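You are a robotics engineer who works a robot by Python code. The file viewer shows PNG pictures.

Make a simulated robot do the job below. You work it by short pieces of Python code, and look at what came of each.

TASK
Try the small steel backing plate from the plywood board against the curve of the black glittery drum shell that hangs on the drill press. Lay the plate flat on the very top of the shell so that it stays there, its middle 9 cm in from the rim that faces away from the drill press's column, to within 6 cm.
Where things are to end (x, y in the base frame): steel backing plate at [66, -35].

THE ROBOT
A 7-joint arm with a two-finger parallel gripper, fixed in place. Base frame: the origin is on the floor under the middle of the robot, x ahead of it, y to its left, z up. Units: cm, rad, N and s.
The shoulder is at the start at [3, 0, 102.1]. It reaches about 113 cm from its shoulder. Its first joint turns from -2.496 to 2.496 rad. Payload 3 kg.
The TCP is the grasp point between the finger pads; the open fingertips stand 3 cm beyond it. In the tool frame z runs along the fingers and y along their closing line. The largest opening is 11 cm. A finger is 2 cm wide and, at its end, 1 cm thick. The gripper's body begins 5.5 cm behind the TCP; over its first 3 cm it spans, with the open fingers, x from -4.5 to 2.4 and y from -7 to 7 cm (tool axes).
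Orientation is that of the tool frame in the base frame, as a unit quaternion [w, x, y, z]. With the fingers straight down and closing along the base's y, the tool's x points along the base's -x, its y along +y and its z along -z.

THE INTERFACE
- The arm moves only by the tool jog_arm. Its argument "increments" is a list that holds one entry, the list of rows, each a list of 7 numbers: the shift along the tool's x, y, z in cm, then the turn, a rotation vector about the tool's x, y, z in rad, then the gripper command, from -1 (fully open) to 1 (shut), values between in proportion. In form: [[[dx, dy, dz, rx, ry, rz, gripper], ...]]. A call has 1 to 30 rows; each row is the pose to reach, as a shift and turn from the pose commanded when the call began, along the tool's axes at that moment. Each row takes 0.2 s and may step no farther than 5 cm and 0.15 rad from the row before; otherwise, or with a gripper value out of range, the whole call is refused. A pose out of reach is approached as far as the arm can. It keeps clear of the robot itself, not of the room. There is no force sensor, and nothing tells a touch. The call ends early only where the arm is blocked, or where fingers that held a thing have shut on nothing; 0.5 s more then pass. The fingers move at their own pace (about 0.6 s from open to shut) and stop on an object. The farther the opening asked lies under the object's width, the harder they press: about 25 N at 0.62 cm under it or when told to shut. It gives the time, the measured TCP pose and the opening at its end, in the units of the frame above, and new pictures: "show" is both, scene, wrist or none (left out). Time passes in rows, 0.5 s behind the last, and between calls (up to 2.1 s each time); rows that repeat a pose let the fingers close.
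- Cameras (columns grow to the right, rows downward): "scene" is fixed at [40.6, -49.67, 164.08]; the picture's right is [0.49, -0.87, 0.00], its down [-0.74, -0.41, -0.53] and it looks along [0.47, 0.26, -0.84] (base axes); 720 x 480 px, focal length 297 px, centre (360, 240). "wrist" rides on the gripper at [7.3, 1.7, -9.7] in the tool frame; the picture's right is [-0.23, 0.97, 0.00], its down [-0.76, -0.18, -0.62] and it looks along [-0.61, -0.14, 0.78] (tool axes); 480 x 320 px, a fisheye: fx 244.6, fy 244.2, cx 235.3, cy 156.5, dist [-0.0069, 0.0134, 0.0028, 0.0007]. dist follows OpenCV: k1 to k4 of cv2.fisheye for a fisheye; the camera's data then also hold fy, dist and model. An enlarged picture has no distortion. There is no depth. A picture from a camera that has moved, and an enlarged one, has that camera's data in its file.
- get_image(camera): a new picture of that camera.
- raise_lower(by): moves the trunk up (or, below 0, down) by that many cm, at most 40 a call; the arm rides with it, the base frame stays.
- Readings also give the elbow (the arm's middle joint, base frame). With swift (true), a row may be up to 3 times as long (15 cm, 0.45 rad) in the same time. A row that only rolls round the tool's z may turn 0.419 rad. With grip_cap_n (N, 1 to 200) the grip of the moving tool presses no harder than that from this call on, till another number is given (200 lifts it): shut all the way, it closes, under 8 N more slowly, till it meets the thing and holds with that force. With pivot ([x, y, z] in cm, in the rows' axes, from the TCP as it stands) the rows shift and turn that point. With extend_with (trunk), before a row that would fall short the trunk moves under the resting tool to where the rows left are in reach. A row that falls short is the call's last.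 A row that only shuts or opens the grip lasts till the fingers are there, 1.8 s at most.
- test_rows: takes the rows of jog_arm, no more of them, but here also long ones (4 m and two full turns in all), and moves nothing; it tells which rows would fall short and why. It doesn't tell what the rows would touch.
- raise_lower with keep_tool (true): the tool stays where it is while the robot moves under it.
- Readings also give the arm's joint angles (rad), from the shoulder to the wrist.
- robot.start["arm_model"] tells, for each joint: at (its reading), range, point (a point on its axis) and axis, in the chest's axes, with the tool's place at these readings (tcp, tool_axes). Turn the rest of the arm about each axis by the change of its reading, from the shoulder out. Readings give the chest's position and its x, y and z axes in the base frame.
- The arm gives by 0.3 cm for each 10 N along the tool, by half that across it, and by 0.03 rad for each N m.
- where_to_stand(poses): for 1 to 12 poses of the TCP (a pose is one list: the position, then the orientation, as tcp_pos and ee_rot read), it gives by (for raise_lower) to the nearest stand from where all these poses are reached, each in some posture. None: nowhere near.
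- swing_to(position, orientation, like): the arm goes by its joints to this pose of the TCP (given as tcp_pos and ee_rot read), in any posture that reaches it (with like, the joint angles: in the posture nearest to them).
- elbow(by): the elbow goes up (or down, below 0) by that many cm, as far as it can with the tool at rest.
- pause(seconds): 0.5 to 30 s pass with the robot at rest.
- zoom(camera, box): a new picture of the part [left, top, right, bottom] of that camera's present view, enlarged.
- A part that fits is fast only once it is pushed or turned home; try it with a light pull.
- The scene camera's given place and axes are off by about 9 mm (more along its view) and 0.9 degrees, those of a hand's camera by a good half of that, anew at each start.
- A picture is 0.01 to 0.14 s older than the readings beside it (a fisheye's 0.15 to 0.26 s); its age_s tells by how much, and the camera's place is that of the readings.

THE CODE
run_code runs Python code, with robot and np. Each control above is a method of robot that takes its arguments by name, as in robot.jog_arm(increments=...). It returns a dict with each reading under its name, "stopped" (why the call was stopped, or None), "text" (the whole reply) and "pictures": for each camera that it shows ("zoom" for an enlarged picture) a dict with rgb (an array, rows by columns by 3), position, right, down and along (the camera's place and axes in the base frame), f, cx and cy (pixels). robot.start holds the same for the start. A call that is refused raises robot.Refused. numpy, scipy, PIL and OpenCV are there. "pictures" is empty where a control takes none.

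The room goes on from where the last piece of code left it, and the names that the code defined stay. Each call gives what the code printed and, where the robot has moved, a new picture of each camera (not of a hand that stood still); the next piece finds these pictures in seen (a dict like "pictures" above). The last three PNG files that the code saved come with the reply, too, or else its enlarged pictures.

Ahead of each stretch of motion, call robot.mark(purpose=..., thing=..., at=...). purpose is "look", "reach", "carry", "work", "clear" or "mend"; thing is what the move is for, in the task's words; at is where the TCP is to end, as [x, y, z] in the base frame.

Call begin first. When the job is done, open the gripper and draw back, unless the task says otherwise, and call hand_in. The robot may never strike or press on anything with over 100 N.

Request:
begin()

```text
The code runs in /workdir/runs/start0.
time_s: 0.0
tcp_pos: [45.7, -19.41, 139.93]
ee_rot: [-0.001, -0.001, 1.0, 0.0]
opening: 11.01
joint angles: [0.513, 0.105, -0.042, 0.204, 0.087, 0.67, -0.452]
elbow: [24.45, -9.07, 161.3]
trunk travel left (down, up): [-39.9, 9.1]
chest position: [0.02, 0.01, 110.39]
chest axes: [[1.0, 0.0, -0.0004], [0.0, 1.0, 0.0], [0.0004, 0.0, 1.0]]
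at 0 s; pictures: scene, wrist
```

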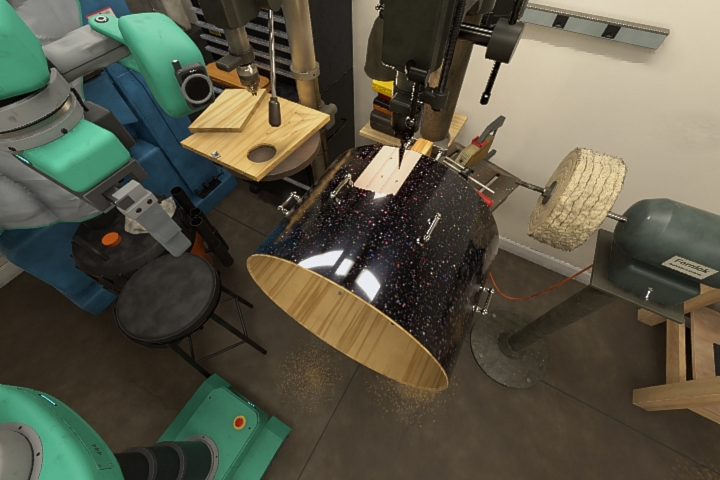

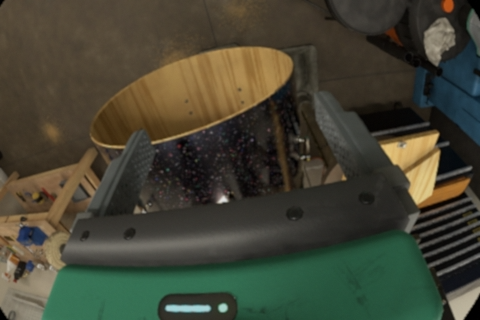

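```python
from PIL import Image
print({k:v for k,v in robot.start.items() if k not in ('pictures',)})
for c,p in robot.start['pictures'].items():
    print(c,{k:v for k,v in p.items() if k!='rgb'})
z1=robot.zoom(camera='scene',box=[170,80,350,200])
z2=robot.zoom(camera='scene',box=[185,135,245,175])
z3=robot.zoom(camera='scene',box=[220,110,520,410])
print({k:v for k,v in z1['pictures']['zoom'].items() if k!='rgb'}, z1['pictures']['zoom']['rgb'].shape)
```

```text
{'stopped': None, 'text': 'time_s: 0.0\ntcp_pos: [45.7, -19.41, 139.93]\nee_rot: [-0.001, -0.001, 1.0, 0.0]\nopening: 11.01\njoint angles: [0.513, 0.105, -0.042, 0.204, 0.087, 0.67, -0.452]\nelbow: [24.45, -9.07, 161.3]\ntrunk travel left (down, up): [-39.9, 9.1]\nchest position: [0.02, 0.01, 110.39]\nchest axes: [[1.0, 0.0, -0.0004], [0.0, 1.0, 0.0], [0.0004, 0.0, 1.0]]', 'time_s': 0.0, 'tcp_pos': [45.7, -19.41, 139.93], 'ee_rot': [-0.001, -0.001, 1.0, 0.0], 'opening': 11.01, 'joint angles': [0.513, 0.105, -0.042, 0.204, 0.087, 0.67, -0.452], 'elbow': [24.45, -9.07, 161.3], 'trunk travel left (down, up)': [-39.9, 9.1], 'chest position': [0.02, 0.01, 110.39], 'chest axes': [[1.0, 0.0, -0.0004], [0.0, 1.0, 0.0], [0.0004, 0.0, 1.0]], 'arm_model': {'at': [0.51348, 0.10455, -0.04136, 0.20438, 0.08674, 0.66951, -0.45152], 'range': [[-2.46091, 2.46091], [-0.41888, 0.64577], [-0.62832, 0.62832], [-0.29671, 0.64577], [-2.86234, 2.86234], [-0.68068, 0.68068], [-3.00197, 3.00197]], 'point': [[2.96, 0.0, -8.35], [4.9, -1.1, 14.35], [8.91, -3.02, 28.04], [24.15, -9.08, 50.78], [30.02, -11.92, 53.83], [45.49, -19.41, 49.21], [45.49, -19.41, 43.21]], 'axis': [[0.0004, 0.0, -1.0], [1.4734, 2.6132, 0.0006], [1.6575, -0.9344, -0.616], [1.869, 3.5225, -0.3143], [0.8152, -0.3947, 0.4239], [1.3075, 2.7001, -0.0003], [0.0001, -0.0002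, -1.0]], 'slides': [False, False, False, False, False, False, False], 'tcp': [45.5, -19.42, 29.71], 'tool_axes': [[-1.0, -0.0006, -0.0001], [-0.0006, 1.0, -0.0002], [0.0001, -0.0002, -1.0]]}}
scene {'position': array([ 40.6 , -49.67, 164.08]), 'right': array([ 0.4889, -0.8723,  0.    ]), 'down': array([-0.7372, -0.4131, -0.5347]), 'along': array([ 0.4665,  0.2614, -0.845 ]), 'f': 296.6, 'cx': 360.0, 'cy': 240.0, 'age_s': 0.024}
wrist {'position': array([ 38.4 , -17.8 , 149.65]), 'right': array([0.2268, 0.974 , 0.0015]), 'down': array([ 0.7617, -0.1783,  0.623 ]), 'along': array([ 0.607 , -0.1401, -0.7822]), 'f': 244.6, 'cx': 235.3, 'cy': 156.5, 'fy': 244.2, 'dist': array([-0.0069,  0.0134,  0.0028,  0.0007]), 'model': 'fisheye', 'age_s': 0.254}
{'position': array([ 40.6 , -49.67, 164.08]), 'right': array([ 0.4889, -0.8723,  0.    ]), 'down': array([-0.7372, -0.4131, -0.5347]), 'along': array([ 0.4665,  0.2614, -0.845 ]), 'f': 1186.5, 'cx': 760.0, 'cy': 640.0, 'age_s': 0.024} (480, 720, 3)
at 0 s; pictures: 002_zoom.png, 003_zoom.png, 004_zoom.png
```

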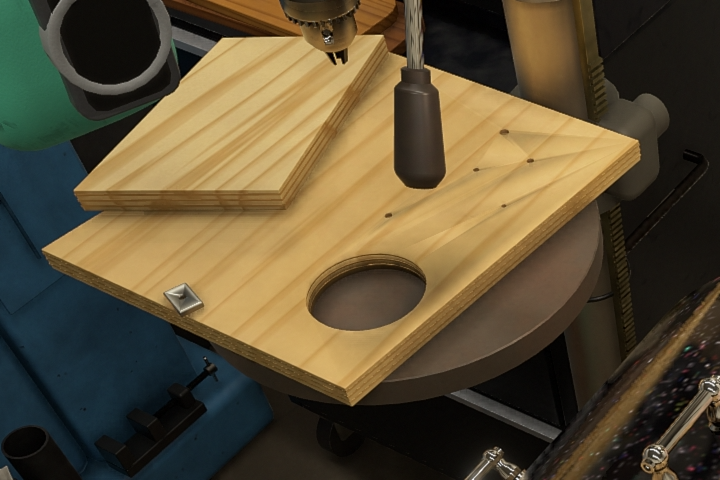

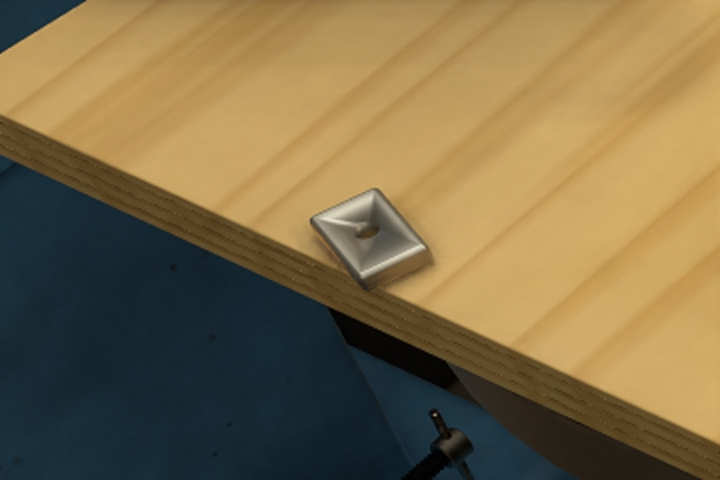

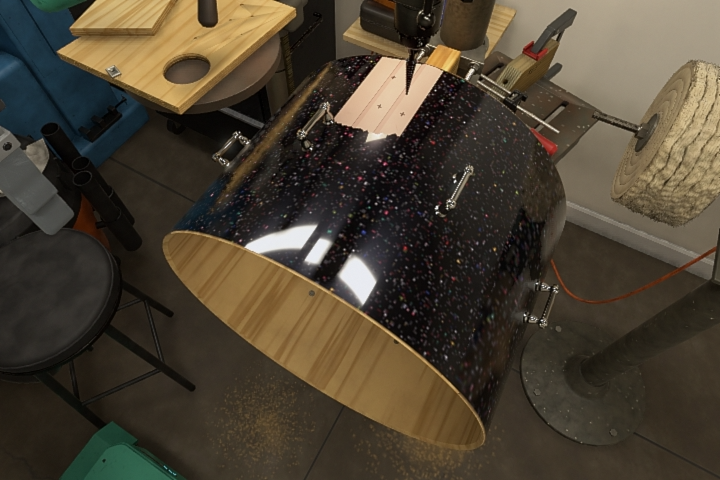

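```python
w1=robot.zoom(camera='wrist',box=[360,115,460,215])
w2=robot.zoom(camera='wrist',box=[70,20,330,220])
w0=robot.get_image(camera='wrist')
for w in (w1,w2): print({k:v for k,v in w['pictures']['zoom'].items() if k!='rgb'}, w['pictures']['zoom']['rgb'].shape)
Image.fromarray(w1['pictures']['zoom']['rgb']).save('a.png')
Image.fromarray(w2['pictures']['zoom']['rgb']).save('b.png')
Image.fromarray(w0['pictures']['wrist']['rgb']).resize((1440,960),Image.BICUBIC).save('c.png')
```

```text
{'position': array([ 38.4 , -17.8 , 149.65]), 'right': array([0.2268, 0.974 , 0.0015]), 'down': array([ 0.7617, -0.1783,  0.623 ]), 'along': array([ 0.607 , -0.1401, -0.7822]), 'f': 620.8, 'cx': -348.0, 'cy': 207.3, 'age_s': 0.254} (480, 480, 3)
{'position': array([ 38.4 , -17.8 , 149.65]), 'right': array([0.2268, 0.974 , 0.0015]), 'down': array([ 0.7617, -0.1783,  0.623 ]), 'along': array([ 0.607 , -0.1401, -0.7822]), 'f': 347.6, 'cx': 319.7, 'cy': 316.9, 'age_s': 0.254} (480, 480, 3)
at 0 s; pictures: a.png, b.png, c.png
```

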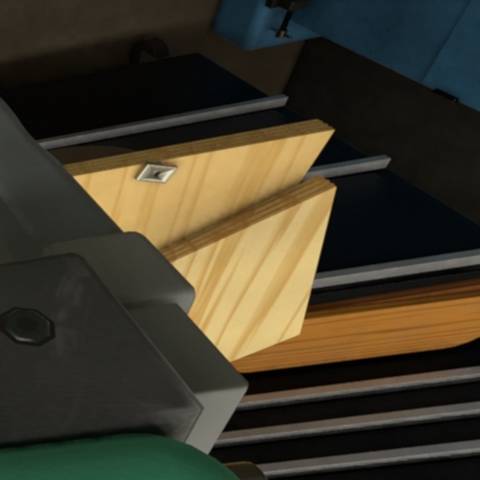

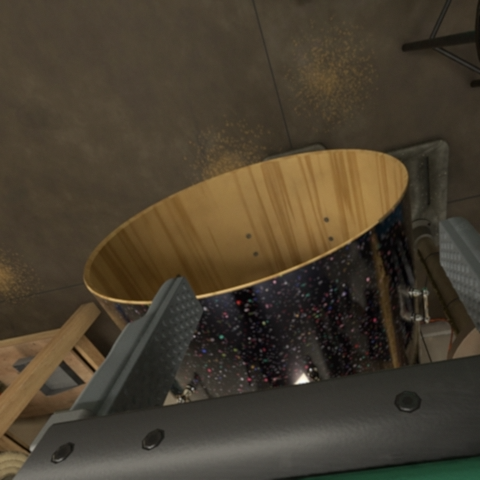

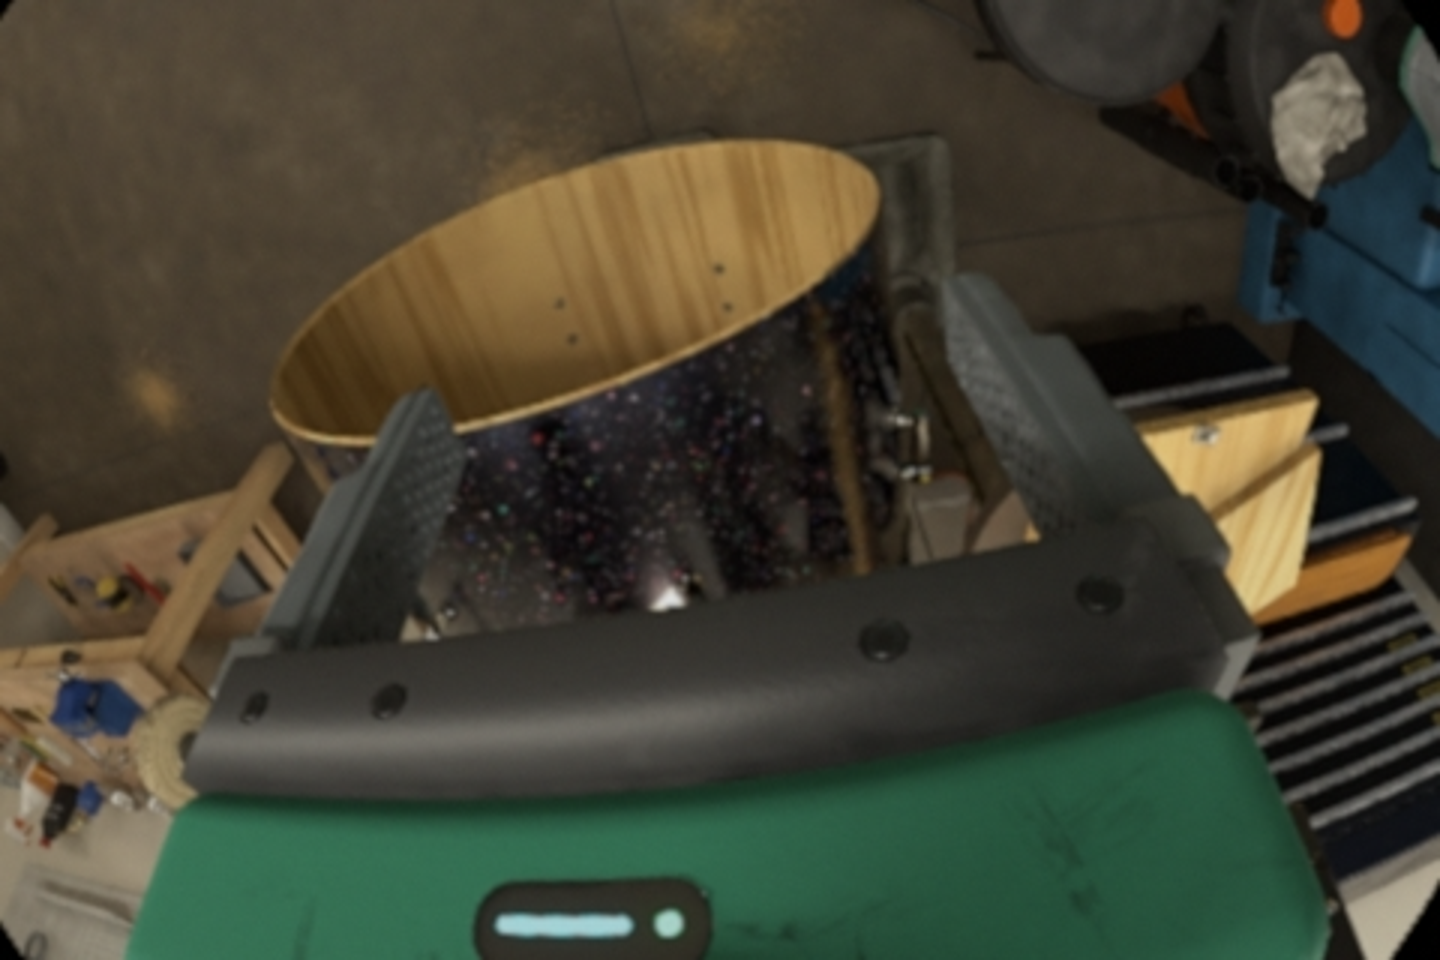

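```python
from scipy.spatial.transform import Rotation as Rot
from scipy.optimize import least_squares
import cv2
def ray(p,u,v):
    if p.get('model')=='fisheye':
        K=np.array([[p['f'],0,p['cx']],[0,p['fy'],p['cy']],[0,0,1.]])
        x,y=cv2.fisheye.undistortPoints(np.array([[[u,v]]],float),K,np.array(p['dist'],float))[0,0]
    else: x,y=(u-p['cx'])/p['f'],(v-p['cy'])/p['f']
    d=np.array(p['along'])+x*np.array(p['right'])+y*np.array(p['down'])
    return np.array(p['position'],float),d/np.linalg.norm(d)
def tri(rs):
    A=np.zeros((3,3));b=np.zeros(3)
    for o,d in rs:
        M=np.eye(3)-np.outer(d,d);A+=M;b+=M@o
    X=np.linalg.solve(A,b)
    return X,[round(float(np.linalg.norm(np.cross(X-o,d))),2) for o,d in rs]
def onz(p,u,v,z):
    o,d=ray(p,u,v);return o+d*(z-o[2])/d[2]
def proj(p,X):
    X=np.atleast_2d(X)-p['position'];c=np.stack([X@p['right'],X@p['down'],X@p['along']],1)
    if p.get('model')=='fisheye':
        r=np.hypot(c[:,0],c[:,1]);th=np.arctan2(r,c[:,2]);k=p['dist']
        td=th*(1+k[0]*th**2+k[1]*th**4+k[2]*th**6+k[3]*th**8)
        return np.stack([p['cx']+p['f']*td*c[:,0]/r,p['cy']+p['fy']*td*c[:,1]/r],1)
    return np.stack([p['cx']+p['f']*c[:,0]/c[:,2],p['cy']+p['f']*c[:,1]/c[:,2]],1)
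np.set_printoptions(precision=3,suppress=True)
Z1,Z2,Z3=[z['pictures']['zoom'] for z in (z1,z2,z3)]
W1,W2=[z['pictures']['zoom'] for z in (w1,w2)]
print('plate',tri([ray(Z2,367,231),ray(W1,157,174)]))
print('board corner',tri([ray(Z1,41,249),ray(W1,335,129)]))
print('upper corner',tri([ray(Z1,75,191),ray(W1,337,185)]))
rimS=[(163,243),(170,233),(185,230),(215,236),(250,249),(290,270),(330,292),(370,319),(410,350),(445,383),(470,410),(485,435),(478,447),(460,450),(420,441),(370,421),(320,394),(270,362),(220,322),(185,285),(168,262)]
rimW=[(84,277),(92,253),(120,226),(160,199),(210,177),(260,162),(310,152),(350,149),(385,154),(405,166),(409,182),(400,203),(375,227),(340,249),(300,268),(250,285),(210,295),(140,304),(105,299),(89,290)]
def circ(q,t):
    c=q[:3];R=q[3];yaw=q[4];pit=q[5] if len(q)>5 else 0
    a=np.array([np.cos(yaw)*np.cos(pit),np.sin(yaw)*np.cos(pit),np.sin(pit)]);e1=np.array([-np.sin(yaw),np.cos(yaw),0]);e2=np.cross(a,e1)
    return c+R*(np.outer(np.cos(t),e1)+np.outer(np.sin(t),e2))
T=np.linspace(0,2*np.pi,4000)
def res(q):
    out=[]
    for P,pts in((Z3,rimS),(W2,rimW)):
        uv=proj(P,circ(q,T))
        for pt in pts: out.append(np.min(np.linalg.norm(uv-pt,axis=1)))
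    return np.array(out)
for q0 in ([57,-35,92,28,0],[57,-35,92,28,0,0]):
    s=least_squares(res,q0,diff_step=1e-3,x_scale=[1,1,1,1,.02,.02][:len(q0)]);print(s.x,np.sqrt(np.mean(s.fun**2)))
```

```text
plate (array([ 76.551,  15.84 , 108.081]), [0.14, 0.14])
board corner (array([ 75.748,  29.064, 107.331]), [0.1, 0.1])
upper corner (array([ 80.829,  30.308, 108.443]), [0.13, 0.13])
[ 56.225 -34.805  91.948  27.06   -0.012] 3.3634435089926615
[ 56.115 -34.832  92.     26.852  -0.012  -0.012] 3.144953081081116
at 0 s; pictures: none, as the robot has not moved
```

```python
z4=robot.zoom(camera='scene',box=[201,144,231,164]);Z4=z4['pictures']['zoom']
z5=robot.zoom(camera='scene',box=[150,0,390,160]);Z5=z5['pictures']['zoom']
z6=robot.zoom(camera='scene',box=[0,0,300,300]);Z6=z6['pictures']['zoom']
C=np.array([onz(Z2,u,v,108) for u,v in [(309,218),(376,186),(430,248),(361,280)]])
print(C,C.mean(0))
for i in range(4):
    d=C[(i+1)%4]-C[i];print(np.linalg.norm(d),np.degrees(np.arctan2(d[1],d[0])))
for n,uv in dict(a=(41,249),b=(351,390),c=(639,141),hole=(367,292)).items(): print(n,onz(Z1,*uv,107.4))
for n,uv in dict(a=(75,191),b=(280,191),c=(386,37)).items(): print(n,onz(Z1,*uv,109.2))
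```

```text
[[ 76.14   17.224 108.   ]
 [ 77.688  16.652 108.   ]
 [ 76.751  14.108 108.   ]
 [ 75.208  14.729 108.   ]] [ 76.447  15.678 108.   ]
1.6506177934272714 -20.27040710695619
2.7117477927363582 -110.22294790812838
1.6636511890196723 158.07683252307342
2.663782781059454 69.51245527139606
a [ 75.616  28.819 107.4  ]
b [ 75.684   0.57  107.4  ]
c [107.02   -1.767 107.4  ]
hole [ 83.493   5.636 107.4  ]
a [ 80.157  29.007 109.2  ]
b [ 87.37   16.137 109.2  ]
c [106.374  21.777 109.2  ]
at 0 s; pictures: 008_zoom.png, 009_zoom.png, 010_zoom.png
```

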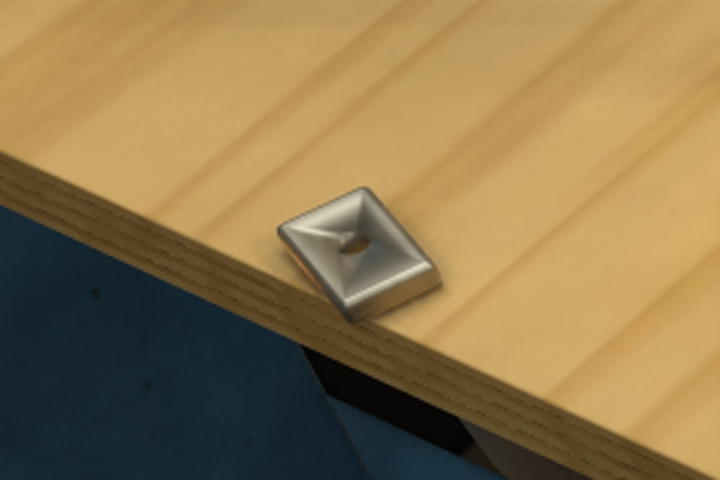

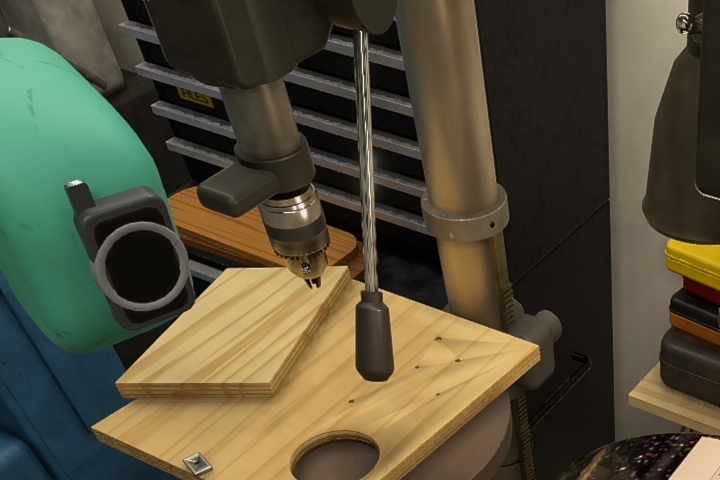

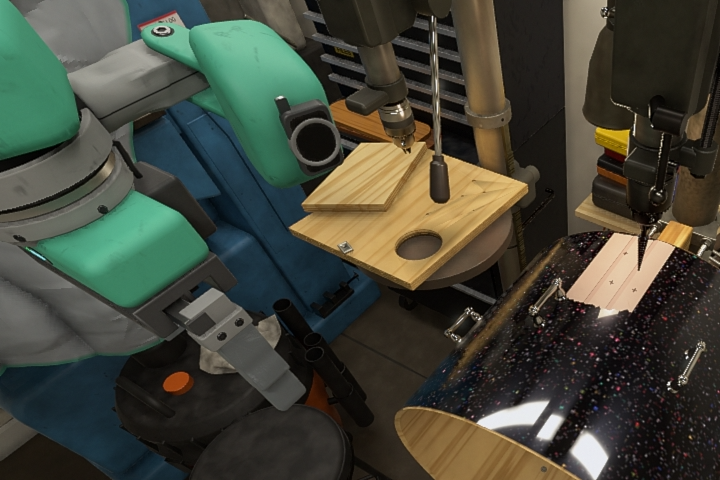

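```python
from PIL import ImageDraw
S0=robot.start['pictures']['scene']
z7=robot.zoom(camera='scene',box=[0,0,240,160]);Z7=z7['pictures']['zoom']
z8=robot.zoom(camera='scene',box=[0,110,240,270]);Z8=z8['pictures']['zoom']
am=robot.start['arm_model'];ch=np.array(robot.start['chest position'])
P=np.array(am['point']+[am['tcp']])+ch
print(np.c_[P,proj(S0,P)])
print('wrist cam',proj(S0,[38.4,-17.8,149.65]))
print('tips',proj(Z8,[[45.7,-19.41-5.5,136.93],[45.7,-19.41+5.5,136.93],[44.7,-19.41-6.5,136.93],[46.7,-19.41-6.5,136.93]]))
Image.fromarray(Z7['rgb']).resize((1440,960),Image.BICUBIC).save('a.png')
Image.fromarray(Z8['rgb']).resize((1440,960),Image.BICUBIC).save('b.png')
Image.fromarray(S0['rgb']).resize((1440,960),Image.BICUBIC).save('c.png')
```

```text
[[    2.98      0.01    102.04    -22.542   490.264]
 [    4.92     -1.09    124.74   -245.627   516.085]
 [    8.93     -3.01    138.43   -512.617   516.251]
 [   24.17     -9.07    161.17  -2023.247    69.754]
 [   30.04    -11.91    164.22  -1981.667  -244.836]
 [   45.51    -19.4     159.6    -148.953   -51.088]
 [   45.51    -19.4     153.6     -13.561    76.275]
 [   45.52    -19.41    140.1     126.46    207.824]]
wrist cam [[-79.256 181.77 ]]
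tips [[545.252 404.808]
 [343.304 286.938]
 [543.705 438.106]
 [586.536 395.699]]
at 0 s; pictures: a.png, b.png, c.png
```

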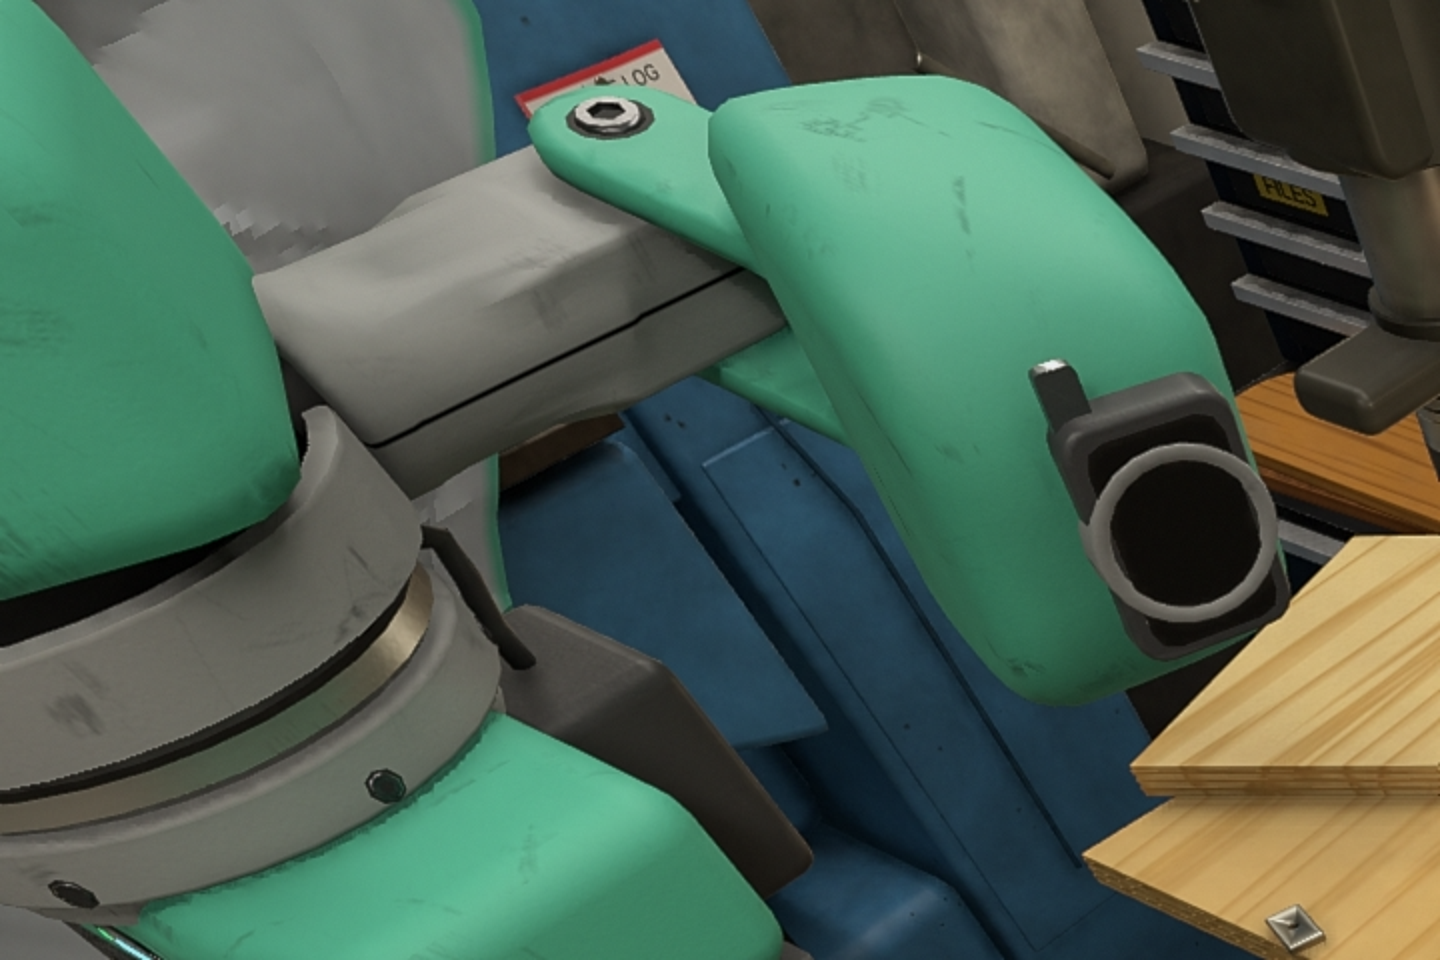

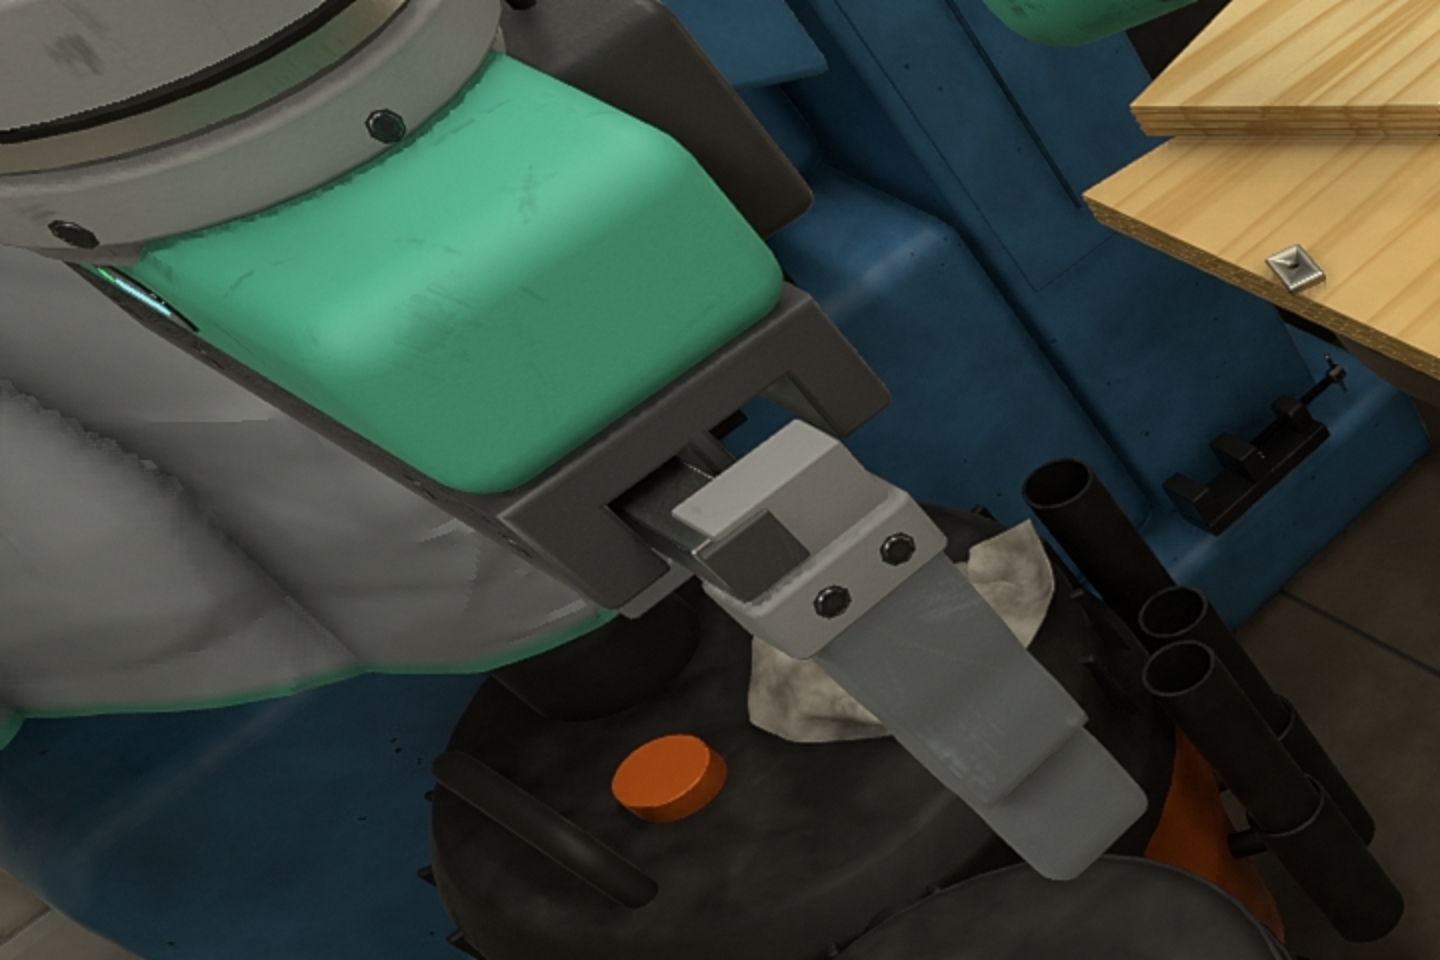

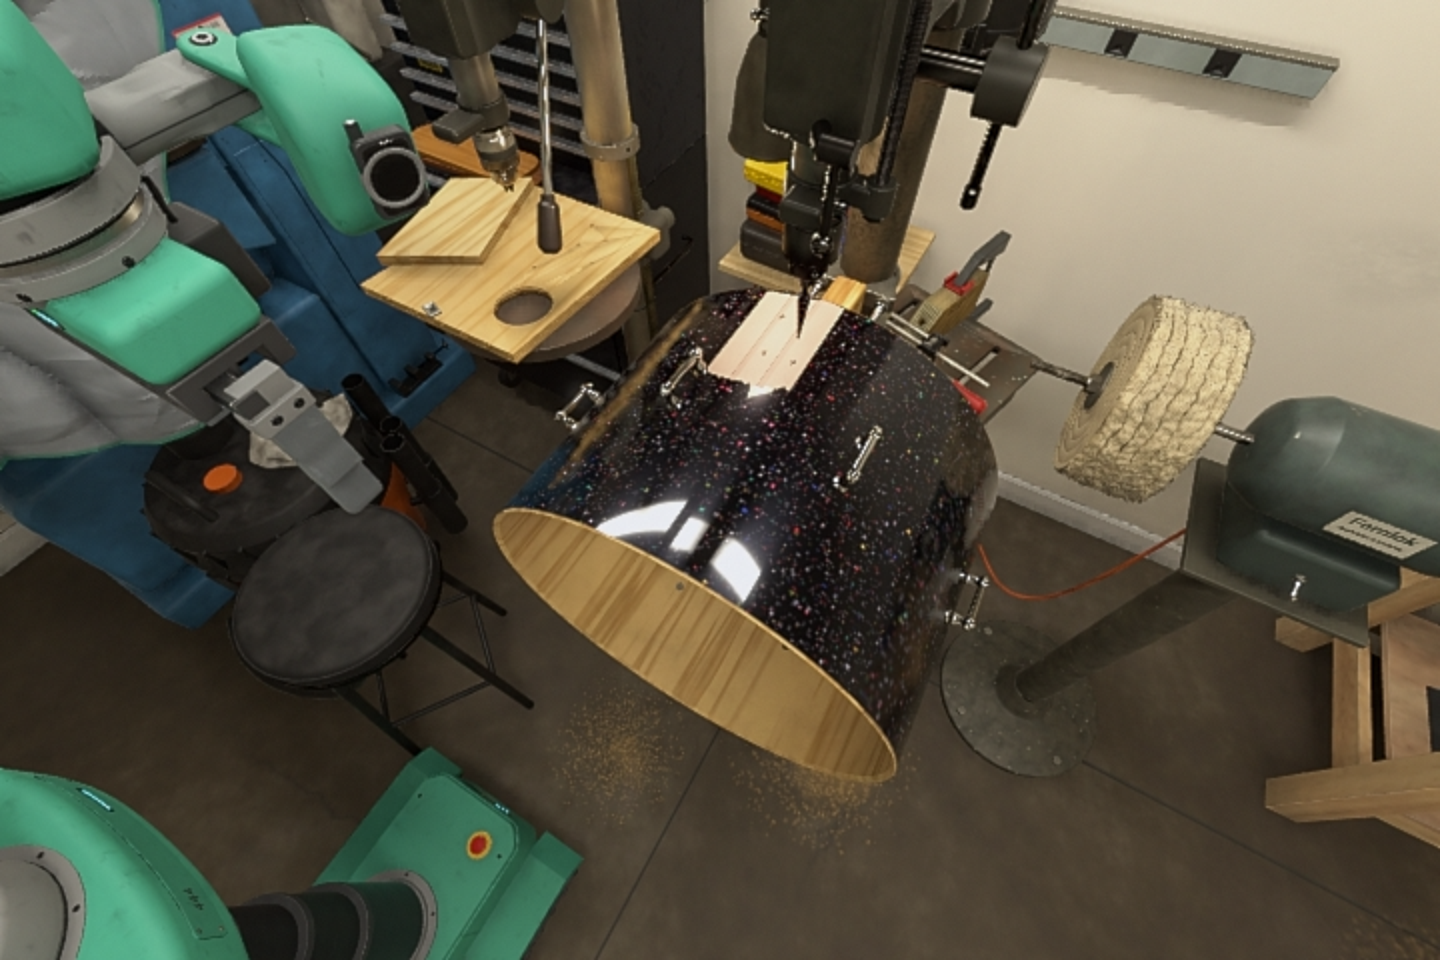

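```python
def Rq(q): return Rot.from_quat([q[1],q[2],q[3],q[0]])
def qR(R): x,y,z,w=R.as_quat();return [w,x,y,z]
R0=Rot.from_matrix(np.diag([-1.,1,-1]))
def Ryaw(d): return Rot.from_euler('z',d,degrees=True)*R0
def gcmd(w): return float(np.clip(1-2*w/11,-1,1))
def ease(n): s=np.arange(1,n+1)/n;return s*s*(3-2*s)
def mkrows(p0,Ra,ps,Rs,gs):
    return [[*map(float,Ra.inv().apply(np.array(p)-p0)),*map(float,(Ra.inv()*R).as_rotvec()),float(g)] for p,R,g in zip(ps,Rs,gs)]
def bez(P,s):
    P=[np.array(p,float) for p in P]
    while len(P)>1: P=[(1-s)*a+s*b for a,b in zip(P[:-1],P[1:])]
    return P[0]
def path(p0,Ra,ctrl,Rb,g0,g1,n):
    p0=np.array(p0,float);rv=(Ra.inv()*Rb).as_rotvec();S=ease(n)
    return mkrows(p0,Ra,[bez([p0]+list(ctrl),s) for s in S],[Ra*Rot.from_rotvec(rv*s) for s in S],[g0+(g1-g0)*s for s in S])
st=robot.start
rows=path(st['tcp_pos'],Rq(st['ee_rot']),[[55,-6,135],[67,8,123]],Ryaw(70),-1,gcmd(5),14)
print(robot.test_rows(increments=[rows])['text'])
print(robot.test_rows(increments=[mkrows(np.array(st['tcp_pos']),Rq(st['ee_rot']),[[67,8,123],[76.5,15.8,115],[76.5,15.8,110.5],[72,8,127],[66,-35,127],[66,-35,122]],[Ryaw(70)]*6,[0]*6)])['text'])
```

```text
every row is in reach
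would fall short: row 2, 3, 4, 5, 6 (row 2: joint 6 at its end (1 is at the shoulder); short by 3.7 cm and 0.0 rad; the last pose is in reach with the trunk moved by 5.0 cm; with extend_with the robot looks for a place from which the rows are in reach)
at 0 s; pictures: scene, wrist
```

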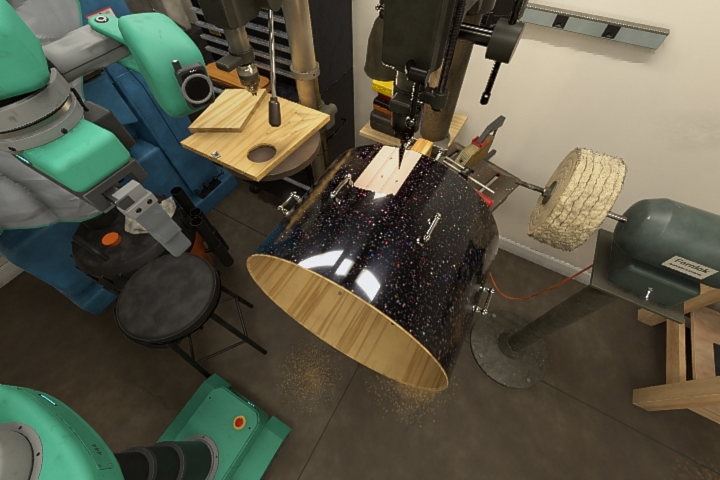

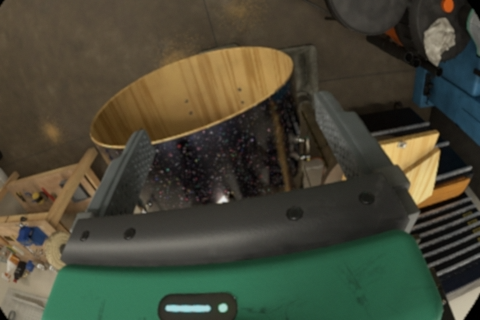

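```python
poses=[[67,8,123],[76.5,15.8,116],[77.5,16.5,116],[76.5,15.8,109.5],[72,8,125],[66,-35,127],[66,-35,121]]
r=robot.where_to_stand(poses=[p+[float(a) for a in qR(Ryaw(70))] for p in poses]);print(r['text'])
def fk(q,dz=0):
    T=np.eye(4)
    for i in range(7):
        ax=np.array(am['axis'][i]);pt=np.array(am['point'][i]);R=Rot.from_rotvec(ax*(q[i]-am['at'][i])).as_matrix()
        M=np.eye(4);M[:3,:3]=R;M[:3,3]=pt-R@pt;T=T@M
    return T[:3,:3]@np.array(am['tcp'])+T[:3,3]+ch+[0,0,dz],Rot.from_matrix(T[:3,:3]@np.array(am['tool_axes']).T)
rg=np.array(am['range'])
def ik(p,R,dz):
    def f(q):
        a,b=fk(q,dz);return np.r_[a-p,50*(b.inv()*R).as_rotvec(),0.3*q[2]]
    s=least_squares(f,am['at'],bounds=(rg[:,0],rg[:,1]));return s.x,round(float(np.linalg.norm(s.fun[:6])),2)
for dz in (0,5,7,9,-5):
    print(dz)
    for p in poses: print(p,*ik(np.array(p),Ryaw(70),dz))
```

```text
by: None
0
[67, 8, 123] [-0.105  0.307 -0.009  0.043  0.012  0.681 -1.097] 0.67
[76.5, 15.8, 116] [-0.194  0.388 -0.008 -0.032  0.008  0.681 -1.009] 7.7
[77.5, 16.5, 116] [-0.2    0.391 -0.008 -0.036  0.007  0.681 -1.003] 8.7
[76.5, 15.8, 109.5] [-0.194  0.43  -0.008 -0.061  0.005  0.681 -1.009] 6.86
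[72, 8, 125] [-0.096  0.314 -0.008  0.027  0.012  0.681 -1.106] 5.33
[66, -35, 127] [ 0.526  0.312 -0.008  0.022  0.012  0.681 -1.728] 8.15
[66, -35, 121] [ 0.525  0.348 -0.008 -0.     0.009  0.681 -1.728] 6.19
5
[67, 8, 123] [-0.119  0.325 -0.     0.059  0.     0.644 -1.102] 0.0
[76.5, 15.8, 116] [-0.194  0.42  -0.008 -0.054  0.006  0.681 -1.009] 6.99
[77.5, 16.5, 116] [-0.2    0.422 -0.008 -0.057  0.006  0.681 -1.003] 8.02
[76.5, 15.8, 109.5] [-0.194  0.46  -0.008 -0.075  0.004  0.672 -1.009] 6.72
[72, 8, 125] [-0.097  0.346 -0.008  0.007  0.01   0.681 -1.106] 3.71
[66, -35, 127] [ 0.526  0.342 -0.008  0.004  0.01   0.681 -1.728] 6.48
[66, -35, 121] [ 0.525  0.38  -0.008 -0.021  0.008  0.681 -1.728] 4.96
7
[67, 8, 123] [-0.119  0.33  -0.     0.07   0.     0.624 -1.102] 0.0
[76.5, 15.8, 116] [-0.194  0.434 -0.008 -0.063  0.005  0.681 -1.009] 6.83
[77.5, 16.5, 116] [-0.2    0.435 -0.008 -0.066  0.005  0.681 -1.003] 7.87
[76.5, 15.8, 109.5] [-0.194  0.469 -0.008 -0.075  0.003  0.662 -1.009] 6.77
[72, 8, 125] [-0.097  0.359 -0.008 -0.002  0.009  0.681 -1.106] 3.16
[66, -35, 127] [ 0.525  0.354 -0.008 -0.004  0.009  0.681 -1.728] 5.91
[66, -35, 121] [ 0.525  0.394 -0.008 -0.03   0.007  0.681 -1.728] 4.59
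9
[67, 8, 123] [-0.119  0.336 -0.     0.079  0.     0.606 -1.102] 0.0
[76.5, 15.8, 116] [-0.194  0.447 -0.008 -0.072  0.004  0.681 -1.009] 6.74
[77.5, 16.5, 116] [-0.2    0.448 -0.008 -0.075  0.004  0.681 -1.003] 7.79
[76.5, 15.8, 109.5] [-0.194  0.478 -0.009 -0.075  0.003  0.653 -1.01 ] 6.87
[72, 8, 125] [-0.097  0.373 -0.008 -0.011  0.008  0.681 -1.106] 2.69
[66, -35, 127] [ 0.525  0.367 -0.008 -0.012  0.008  0.681 -1.728] 5.4
[66, -35, 121] [ 0.525  0.407 -0.008 -0.039  0.006  0.681 -1.728] 4.29
-5
[67, 8, 123] [-0.104  0.275 -0.009  0.062  0.014  0.681 -1.098] 2.73
[76.5, 15.8, 116] [-0.193  0.357 -0.008 -0.012  0.009  0.681 -1.009] 8.82
[77.5, 16.5, 116] [-0.2    0.36  -0.008 -0.017  0.009  0.681 -1.003] 9.78
[76.5, 15.8, 109.5] [-0.194  0.398 -0.008 -0.039  0.007  0.681 -1.009] 7.44
[72, 8, 125] [-0.095  0.285 -0.009  0.043  0.013  0.681 -1.106] 7.31
[66, -35, 127] [ 0.527  0.284 -0.009  0.037  0.013  0.681 -1.728] 10.15
[66, -35, 121] [ 0.526  0.318 -0.008  0.018  0.011  0.681 -1.728] 7.79
at 0 s; pictures: scene, wrist
```

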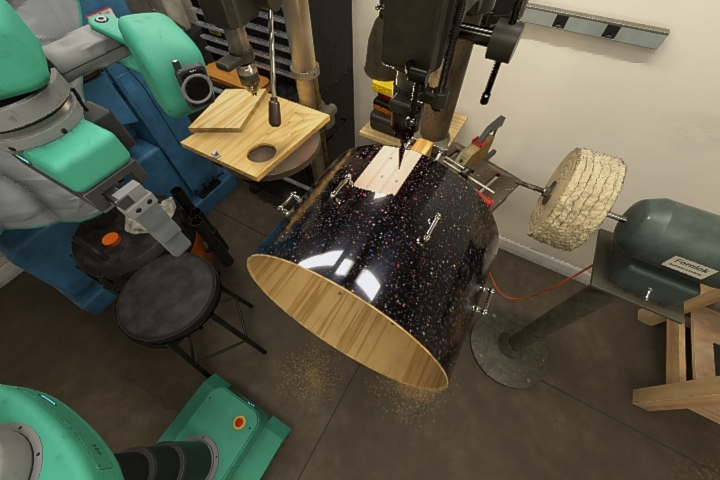

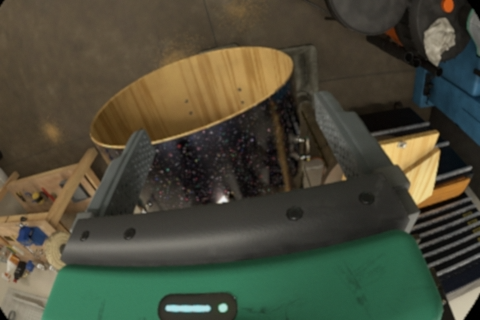

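```python
def Rtilt(yaw,a,az):
    # fingers lean by a degrees toward azimuth az
    ax=np.array([np.sin(np.radians(az)),-np.cos(np.radians(az)),0])
    return Rot.from_rotvec(ax*np.radians(a))*Ryaw(yaw)
print(Rtilt(0,20,0).as_matrix()[:,2])
def wts(pl): return robot.where_to_stand(poses=[[float(a) for a in list(p)+qR(R)] for p,R in pl])['by']
for yaw in (70,160,-20):
  for a in (0,5,10,15,20):
    print(yaw,a,[wts([(p,Rtilt(yaw,a,-20))]) for p in ([76.5,15.8,110],[76.5,15.8,115])],[wts([(p,Rtilt(yaw-20,a,-40))]) for p in ([66,-35,121.5],[66,-35,126])])
```

```text
[ 0.342  0.    -0.94 ]
70 0 [None, None] [None, None]
70 5 [0.0, 0.0] [0.0, None]
70 10 [0.0, 0.0] [0.0, 0.0]
70 15 [0.0, 0.0] [0.0, 0.0]
70 20 [0.0, 0.0] [0.0, 0.0]
160 0 [None, None] [None, None]
160 5 [0.0, 0.0] [0.0, None]
160 10 [0.0, 0.0] [0.0, 0.0]
160 15 [0.0, 0.0] [0.0, 0.0]
160 20 [0.0, 0.0] [0.0, 0.0]
-20 0 [None, None] [None, None]
-20 5 [0.0, 0.0] [0.0, None]
-20 10 [0.0, 0.0] [0.0, 0.0]
-20 15 [0.0, 0.0] [0.0, 0.0]
-20 20 [0.0, 0.0] [0.0, 0.0]
at 0 s; pictures: scene, wrist
```

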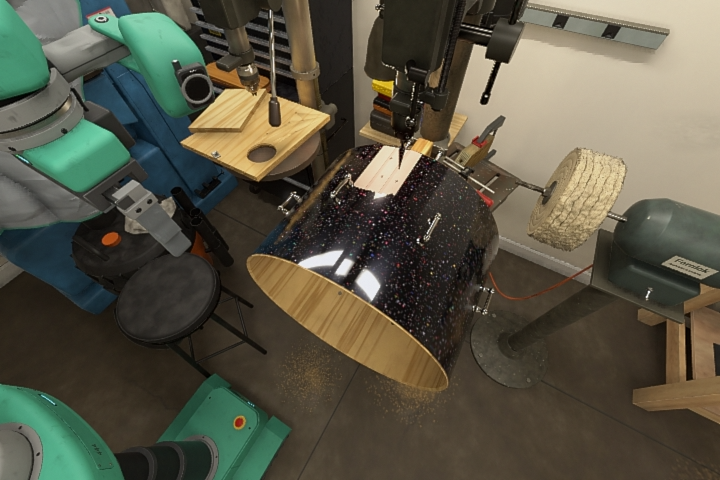

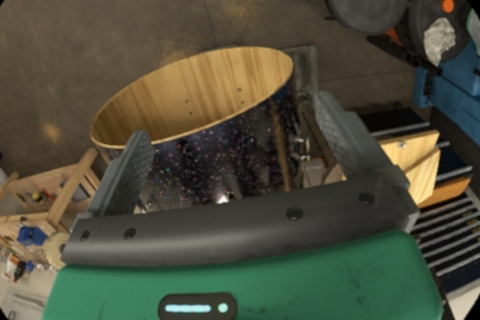

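```python
p0=np.array(st['tcp_pos']);Ra=Rq(st['ee_rot'])
def tst(pl): return robot.test_rows(increments=[mkrows(p0,Ra,[p for p,R in pl],[R for p,R in pl],[0]*len(pl))])['text'].replace('; with extend_with the robot looks for a place from which the rows are in reach','')
for a,az in ((0,0),(3,12),(6,70),(8,70),(10,70),(8,55)):
    for z in (110.5,114):
        print('pick',a,az,z,tst([([67,8,123],Rtilt(70,a,az)),([76.5,15.8,z],Rtilt(70,a,az))]))
for yaw,a,az in ((40,8,40),(50,8,50),(50,8,35),(45,10,45),(60,5,-30),(60,8,30)):
    for z in (122,125):
        print('place',yaw,a,az,z,tst([([55,-25,128],Rtilt(yaw,a,az)),([65.6,-35.3,z],Rtilt(yaw,a,az))]))
```

```text
pick 0 0 110.5 would fall short: row 2 (row 2: joint 6 at its end (1 is at the shoulder); short by 1.0 cm and 0.0 rad; the last pose is in reach with the trunk moved by 5.0 cm)
pick 0 0 114 would fall short: row 2 (row 2: joint 6 at its end (1 is at the shoulder); short by 2.9 cm and 0.0 rad; the last pose is in reach with the trunk moved by 5.0 cm)
pick 3 12 110.5 every row is in reach
pick 3 12 114 every row is in reach
pick 6 70 110.5 every row is in reach
pick 6 70 114 every row is in reach
pick 8 70 110.5 every row is in reach
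pick 8 70 114 every row is in reach
pick 10 70 110.5 every row is in reach
pick 10 70 114 every row is in reach
pick 8 55 110.5 every row is in reach
pick 8 55 114 every row is in reach
place 40 8 40 122 would fall short: row 2 (row 2: joint 6 at its end (1 is at the shoulder); short by 0.9 cm and 0.0 rad; the last pose is in reach with the trunk moved by 5.0 cm)
place 40 8 40 125 would fall short: row 2 (row 2: joint 6 at its end (1 is at the shoulder); short by 3.0 cm and 0.0 rad; the last pose is in reach with the trunk moved by 5.0 cm)
place 50 8 50 122 would fall short: row 2 (row 2: joint 6 at its end (1 is at the shoulder); short by 2.0 cm and 0.0 rad; the last pose is in reach with the trunk moved by 5.0 cm)
place 50 8 50 125 would fall short: row 2 (row 2: joint 6 at its end (1 is at the shoulder); short by 3.9 cm and 0.0 rad; no clear posture reaches the last pose from here; it does with the tool turned by [-0.175, -0.192, -0.035] rad about the base axes)
place 50 8 35 122 every row is in reach
place 50 8 35 125 would fall short: row 2 (row 2: joint 6 at its end (1 is at the shoulder); short by 2.5 cm and 0.0 rad; the last pose is in reach with the trunk moved by 5.0 cm)
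place 45 10 45 122 would fall short: row 2 (row 2: joint 6 at its end (1 is at the shoulder); short by 0.9 cm and 0.0 rad; the last pose is in reach with the trunk moved by 5.0 cm)
place 45 10 45 125 would fall short: row 2 (row 2: joint 6 at its end (1 is at the shoulder); short by 2.9 cm and 0.0 rad; the last pose is in reach with the trunk moved by 5.0 cm)
place 60 5 -30 122 every row is in reach
place 60 5 -30 125 would fall short: row 2 (row 2: joint 6 at its end (1 is at the shoulder); short by 1.3 cm and 0.0 rad; the last pose is in reach with the trunk moved by 5.0 cm)
place 60 8 30 122 every row is in reach
place 60 8 30 125 would fall short: row 2 (row 2: joint 6 at its end (1 is at the shoulder); short by 1.9 cm and 0.0 rad; the last pose is in reach with the trunk moved by 5.0 cm)
at 0 s; pictures: scene, wrist
```

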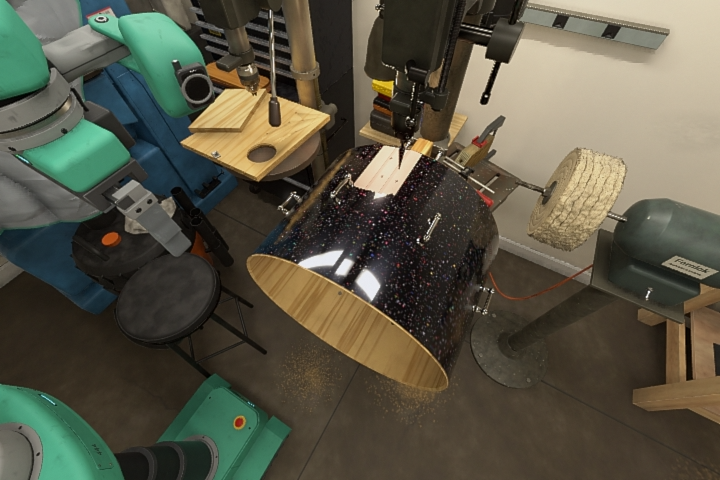

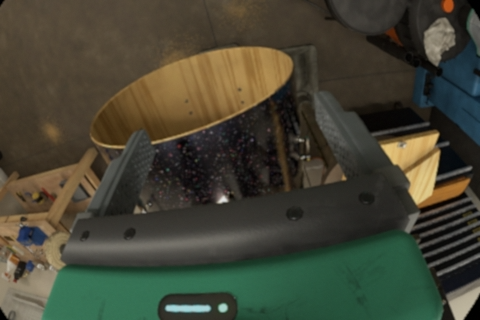

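```python
robot.mark(purpose='reach',thing='steel backing plate',at=[76.5,15.8,110.6])
r=robot.raise_lower(by=8.8,keep_tool=True);print(r['text'])
p0=np.array(r['tcp_pos']);Ra=Rq(r['ee_rot'])
for a,az in ((0,0),(2,12),(4,70)):
    for z in (110.5,114,117):
        print('pick',a,az,z,tst([([67,8,123],Rtilt(70,a,az)),([76.5,15.8,z],Rtilt(70,a,az))]))
for yaw,a,az in ((70,0,0),(70,2,-30),(70,4,-30)):
    for z in (122,125,127):
        print('place',yaw,a,az,z,tst([([55,-25,128],Rtilt(yaw,a,az)),([65.6,-35.3,z],Rtilt(yaw,a,az))]))
```

```text
time_s: 2.0
tcp_pos: [45.71, -19.39, 139.93]
ee_rot: [-0.002, -0.001, 1.0, 0.0]
opening: 11.01
joint angles: [0.497, 0.084, -0.047, 0.311, 0.091, 0.552, -0.468]
elbow: [24.28, -8.86, 167.9]
trunk travel left (down, up): [-48.7, 0.3]
chest position: [0.03, 0.06, 119.29]
chest axes: [[1.0, 0.0, -0.0005], [0.0, 1.0, 0.0001], [0.0005, -0.0001, 1.0]]
pick 0 0 110.5 every row is in reach
pick 0 0 114 every row is in reach
pick 0 0 117 every row is in reach
pick 2 12 110.5 every row is in reach
pick 2 12 114 every row is in reach
pick 2 12 117 every row is in reach
pick 4 70 110.5 every row is in reach
pick 4 70 114 every row is in reach
pick 4 70 117 every row is in reach
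place 70 0 0 122 every row is in reach
place 70 0 0 125 every row is in reach
place 70 0 0 127 every row is in reach
place 70 2 -30 122 every row is in reach
place 70 2 -30 125 every row is in reach
place 70 2 -30 127 every row is in reach
place 70 4 -30 122 every row is in reach
place 70 4 -30 125 every row is in reach
place 70 4 -30 127 every row is in reach
at 2 s; pictures: scene, wrist
```

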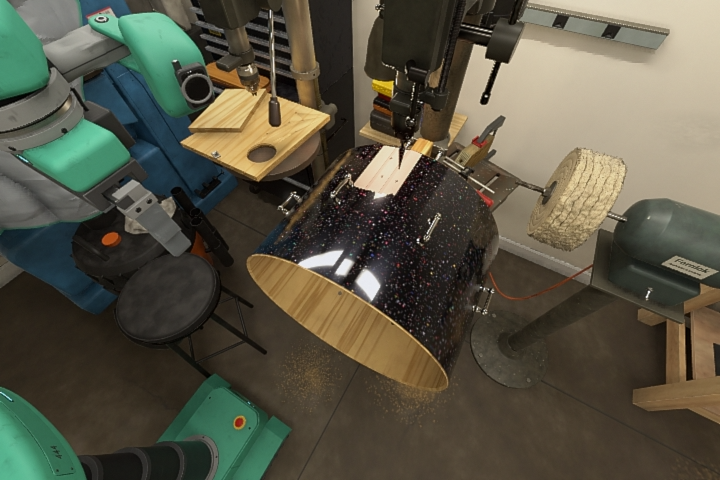

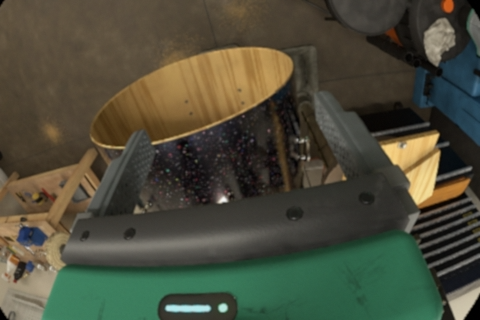

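```python
rA=r;SA=seen['scene'];WA=seen['wrist']
rows=path(p0,Ra,[[55,-5,133],[67,8,122]],Ryaw(70),-1,gcmd(5),14)
robot.mark(purpose='reach',thing='steel backing plate',at=[67,8,122])
r=robot.jog_arm(increments=[rows],show='both');print(r['text']);rB=r
SB=r['pictures']['scene'];WB=robot.get_image(camera='wrist')['pictures']['wrist']
print(proj(WB,[76.5,15.8,108]))
```

```text
time_s: 5.8
tcp_pos: [66.94, 7.94, 122.17]
ee_rot: [0.0, -0.572, 0.82, 0.001]
opening: 4.98
joint angles: [0.03, 0.272, -0.108, 0.211, 0.15, 0.489, -1.105]
elbow: [43.99, 5.37, 153.62]
joints allow a turn about the tool's z of: [4.014, -1.92]
trunk travel left (down, up): [-48.7, 0.3]
chest position: [0.06, 0.07, 119.28]
chest axes: [[1.0, 0.0, -0.0006], [0.0, 1.0, 0.0], [0.0006, 0.0, 1.0]]
[[208.188 157.922]]
at 6 s; pictures: scene, wrist
```

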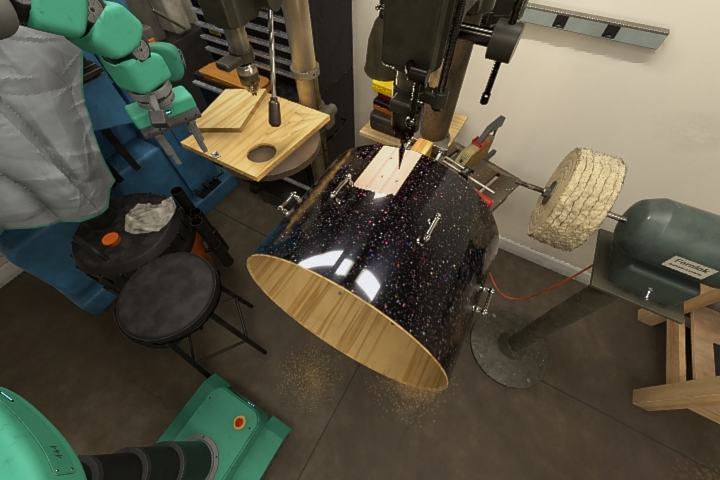

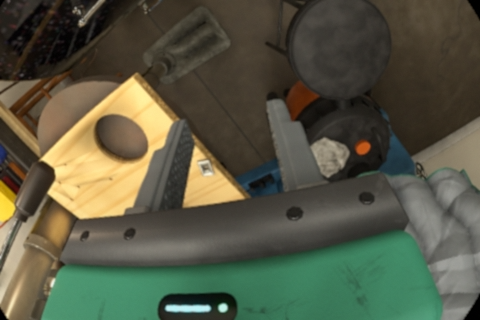

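```python
def zm(c,b): return robot.zoom(camera=c,box=b)['pictures']['zoom']
WB1=zm('wrist',[180,142,232,194]);SB1=zm('scene',[130,100,250,180]);WB2=zm('wrist',[140,70,320,250])
print({k:v for k,v in WB1.items() if k!='rgb'})
```

```text
{'position': array([ 62.97,   1.53, 131.94]), 'right': array([-0.834,  0.551,  0.   ]), 'down': array([0.431, 0.652, 0.624]), 'along': array([ 0.344,  0.521, -0.781]), 'f': 1790.6, 'cx': 459.6, 'cy': 152.7, 'age_s': 0.243}
at 6 s; pictures: 127_zoom.png, 128_zoom.png, 129_zoom.png
```

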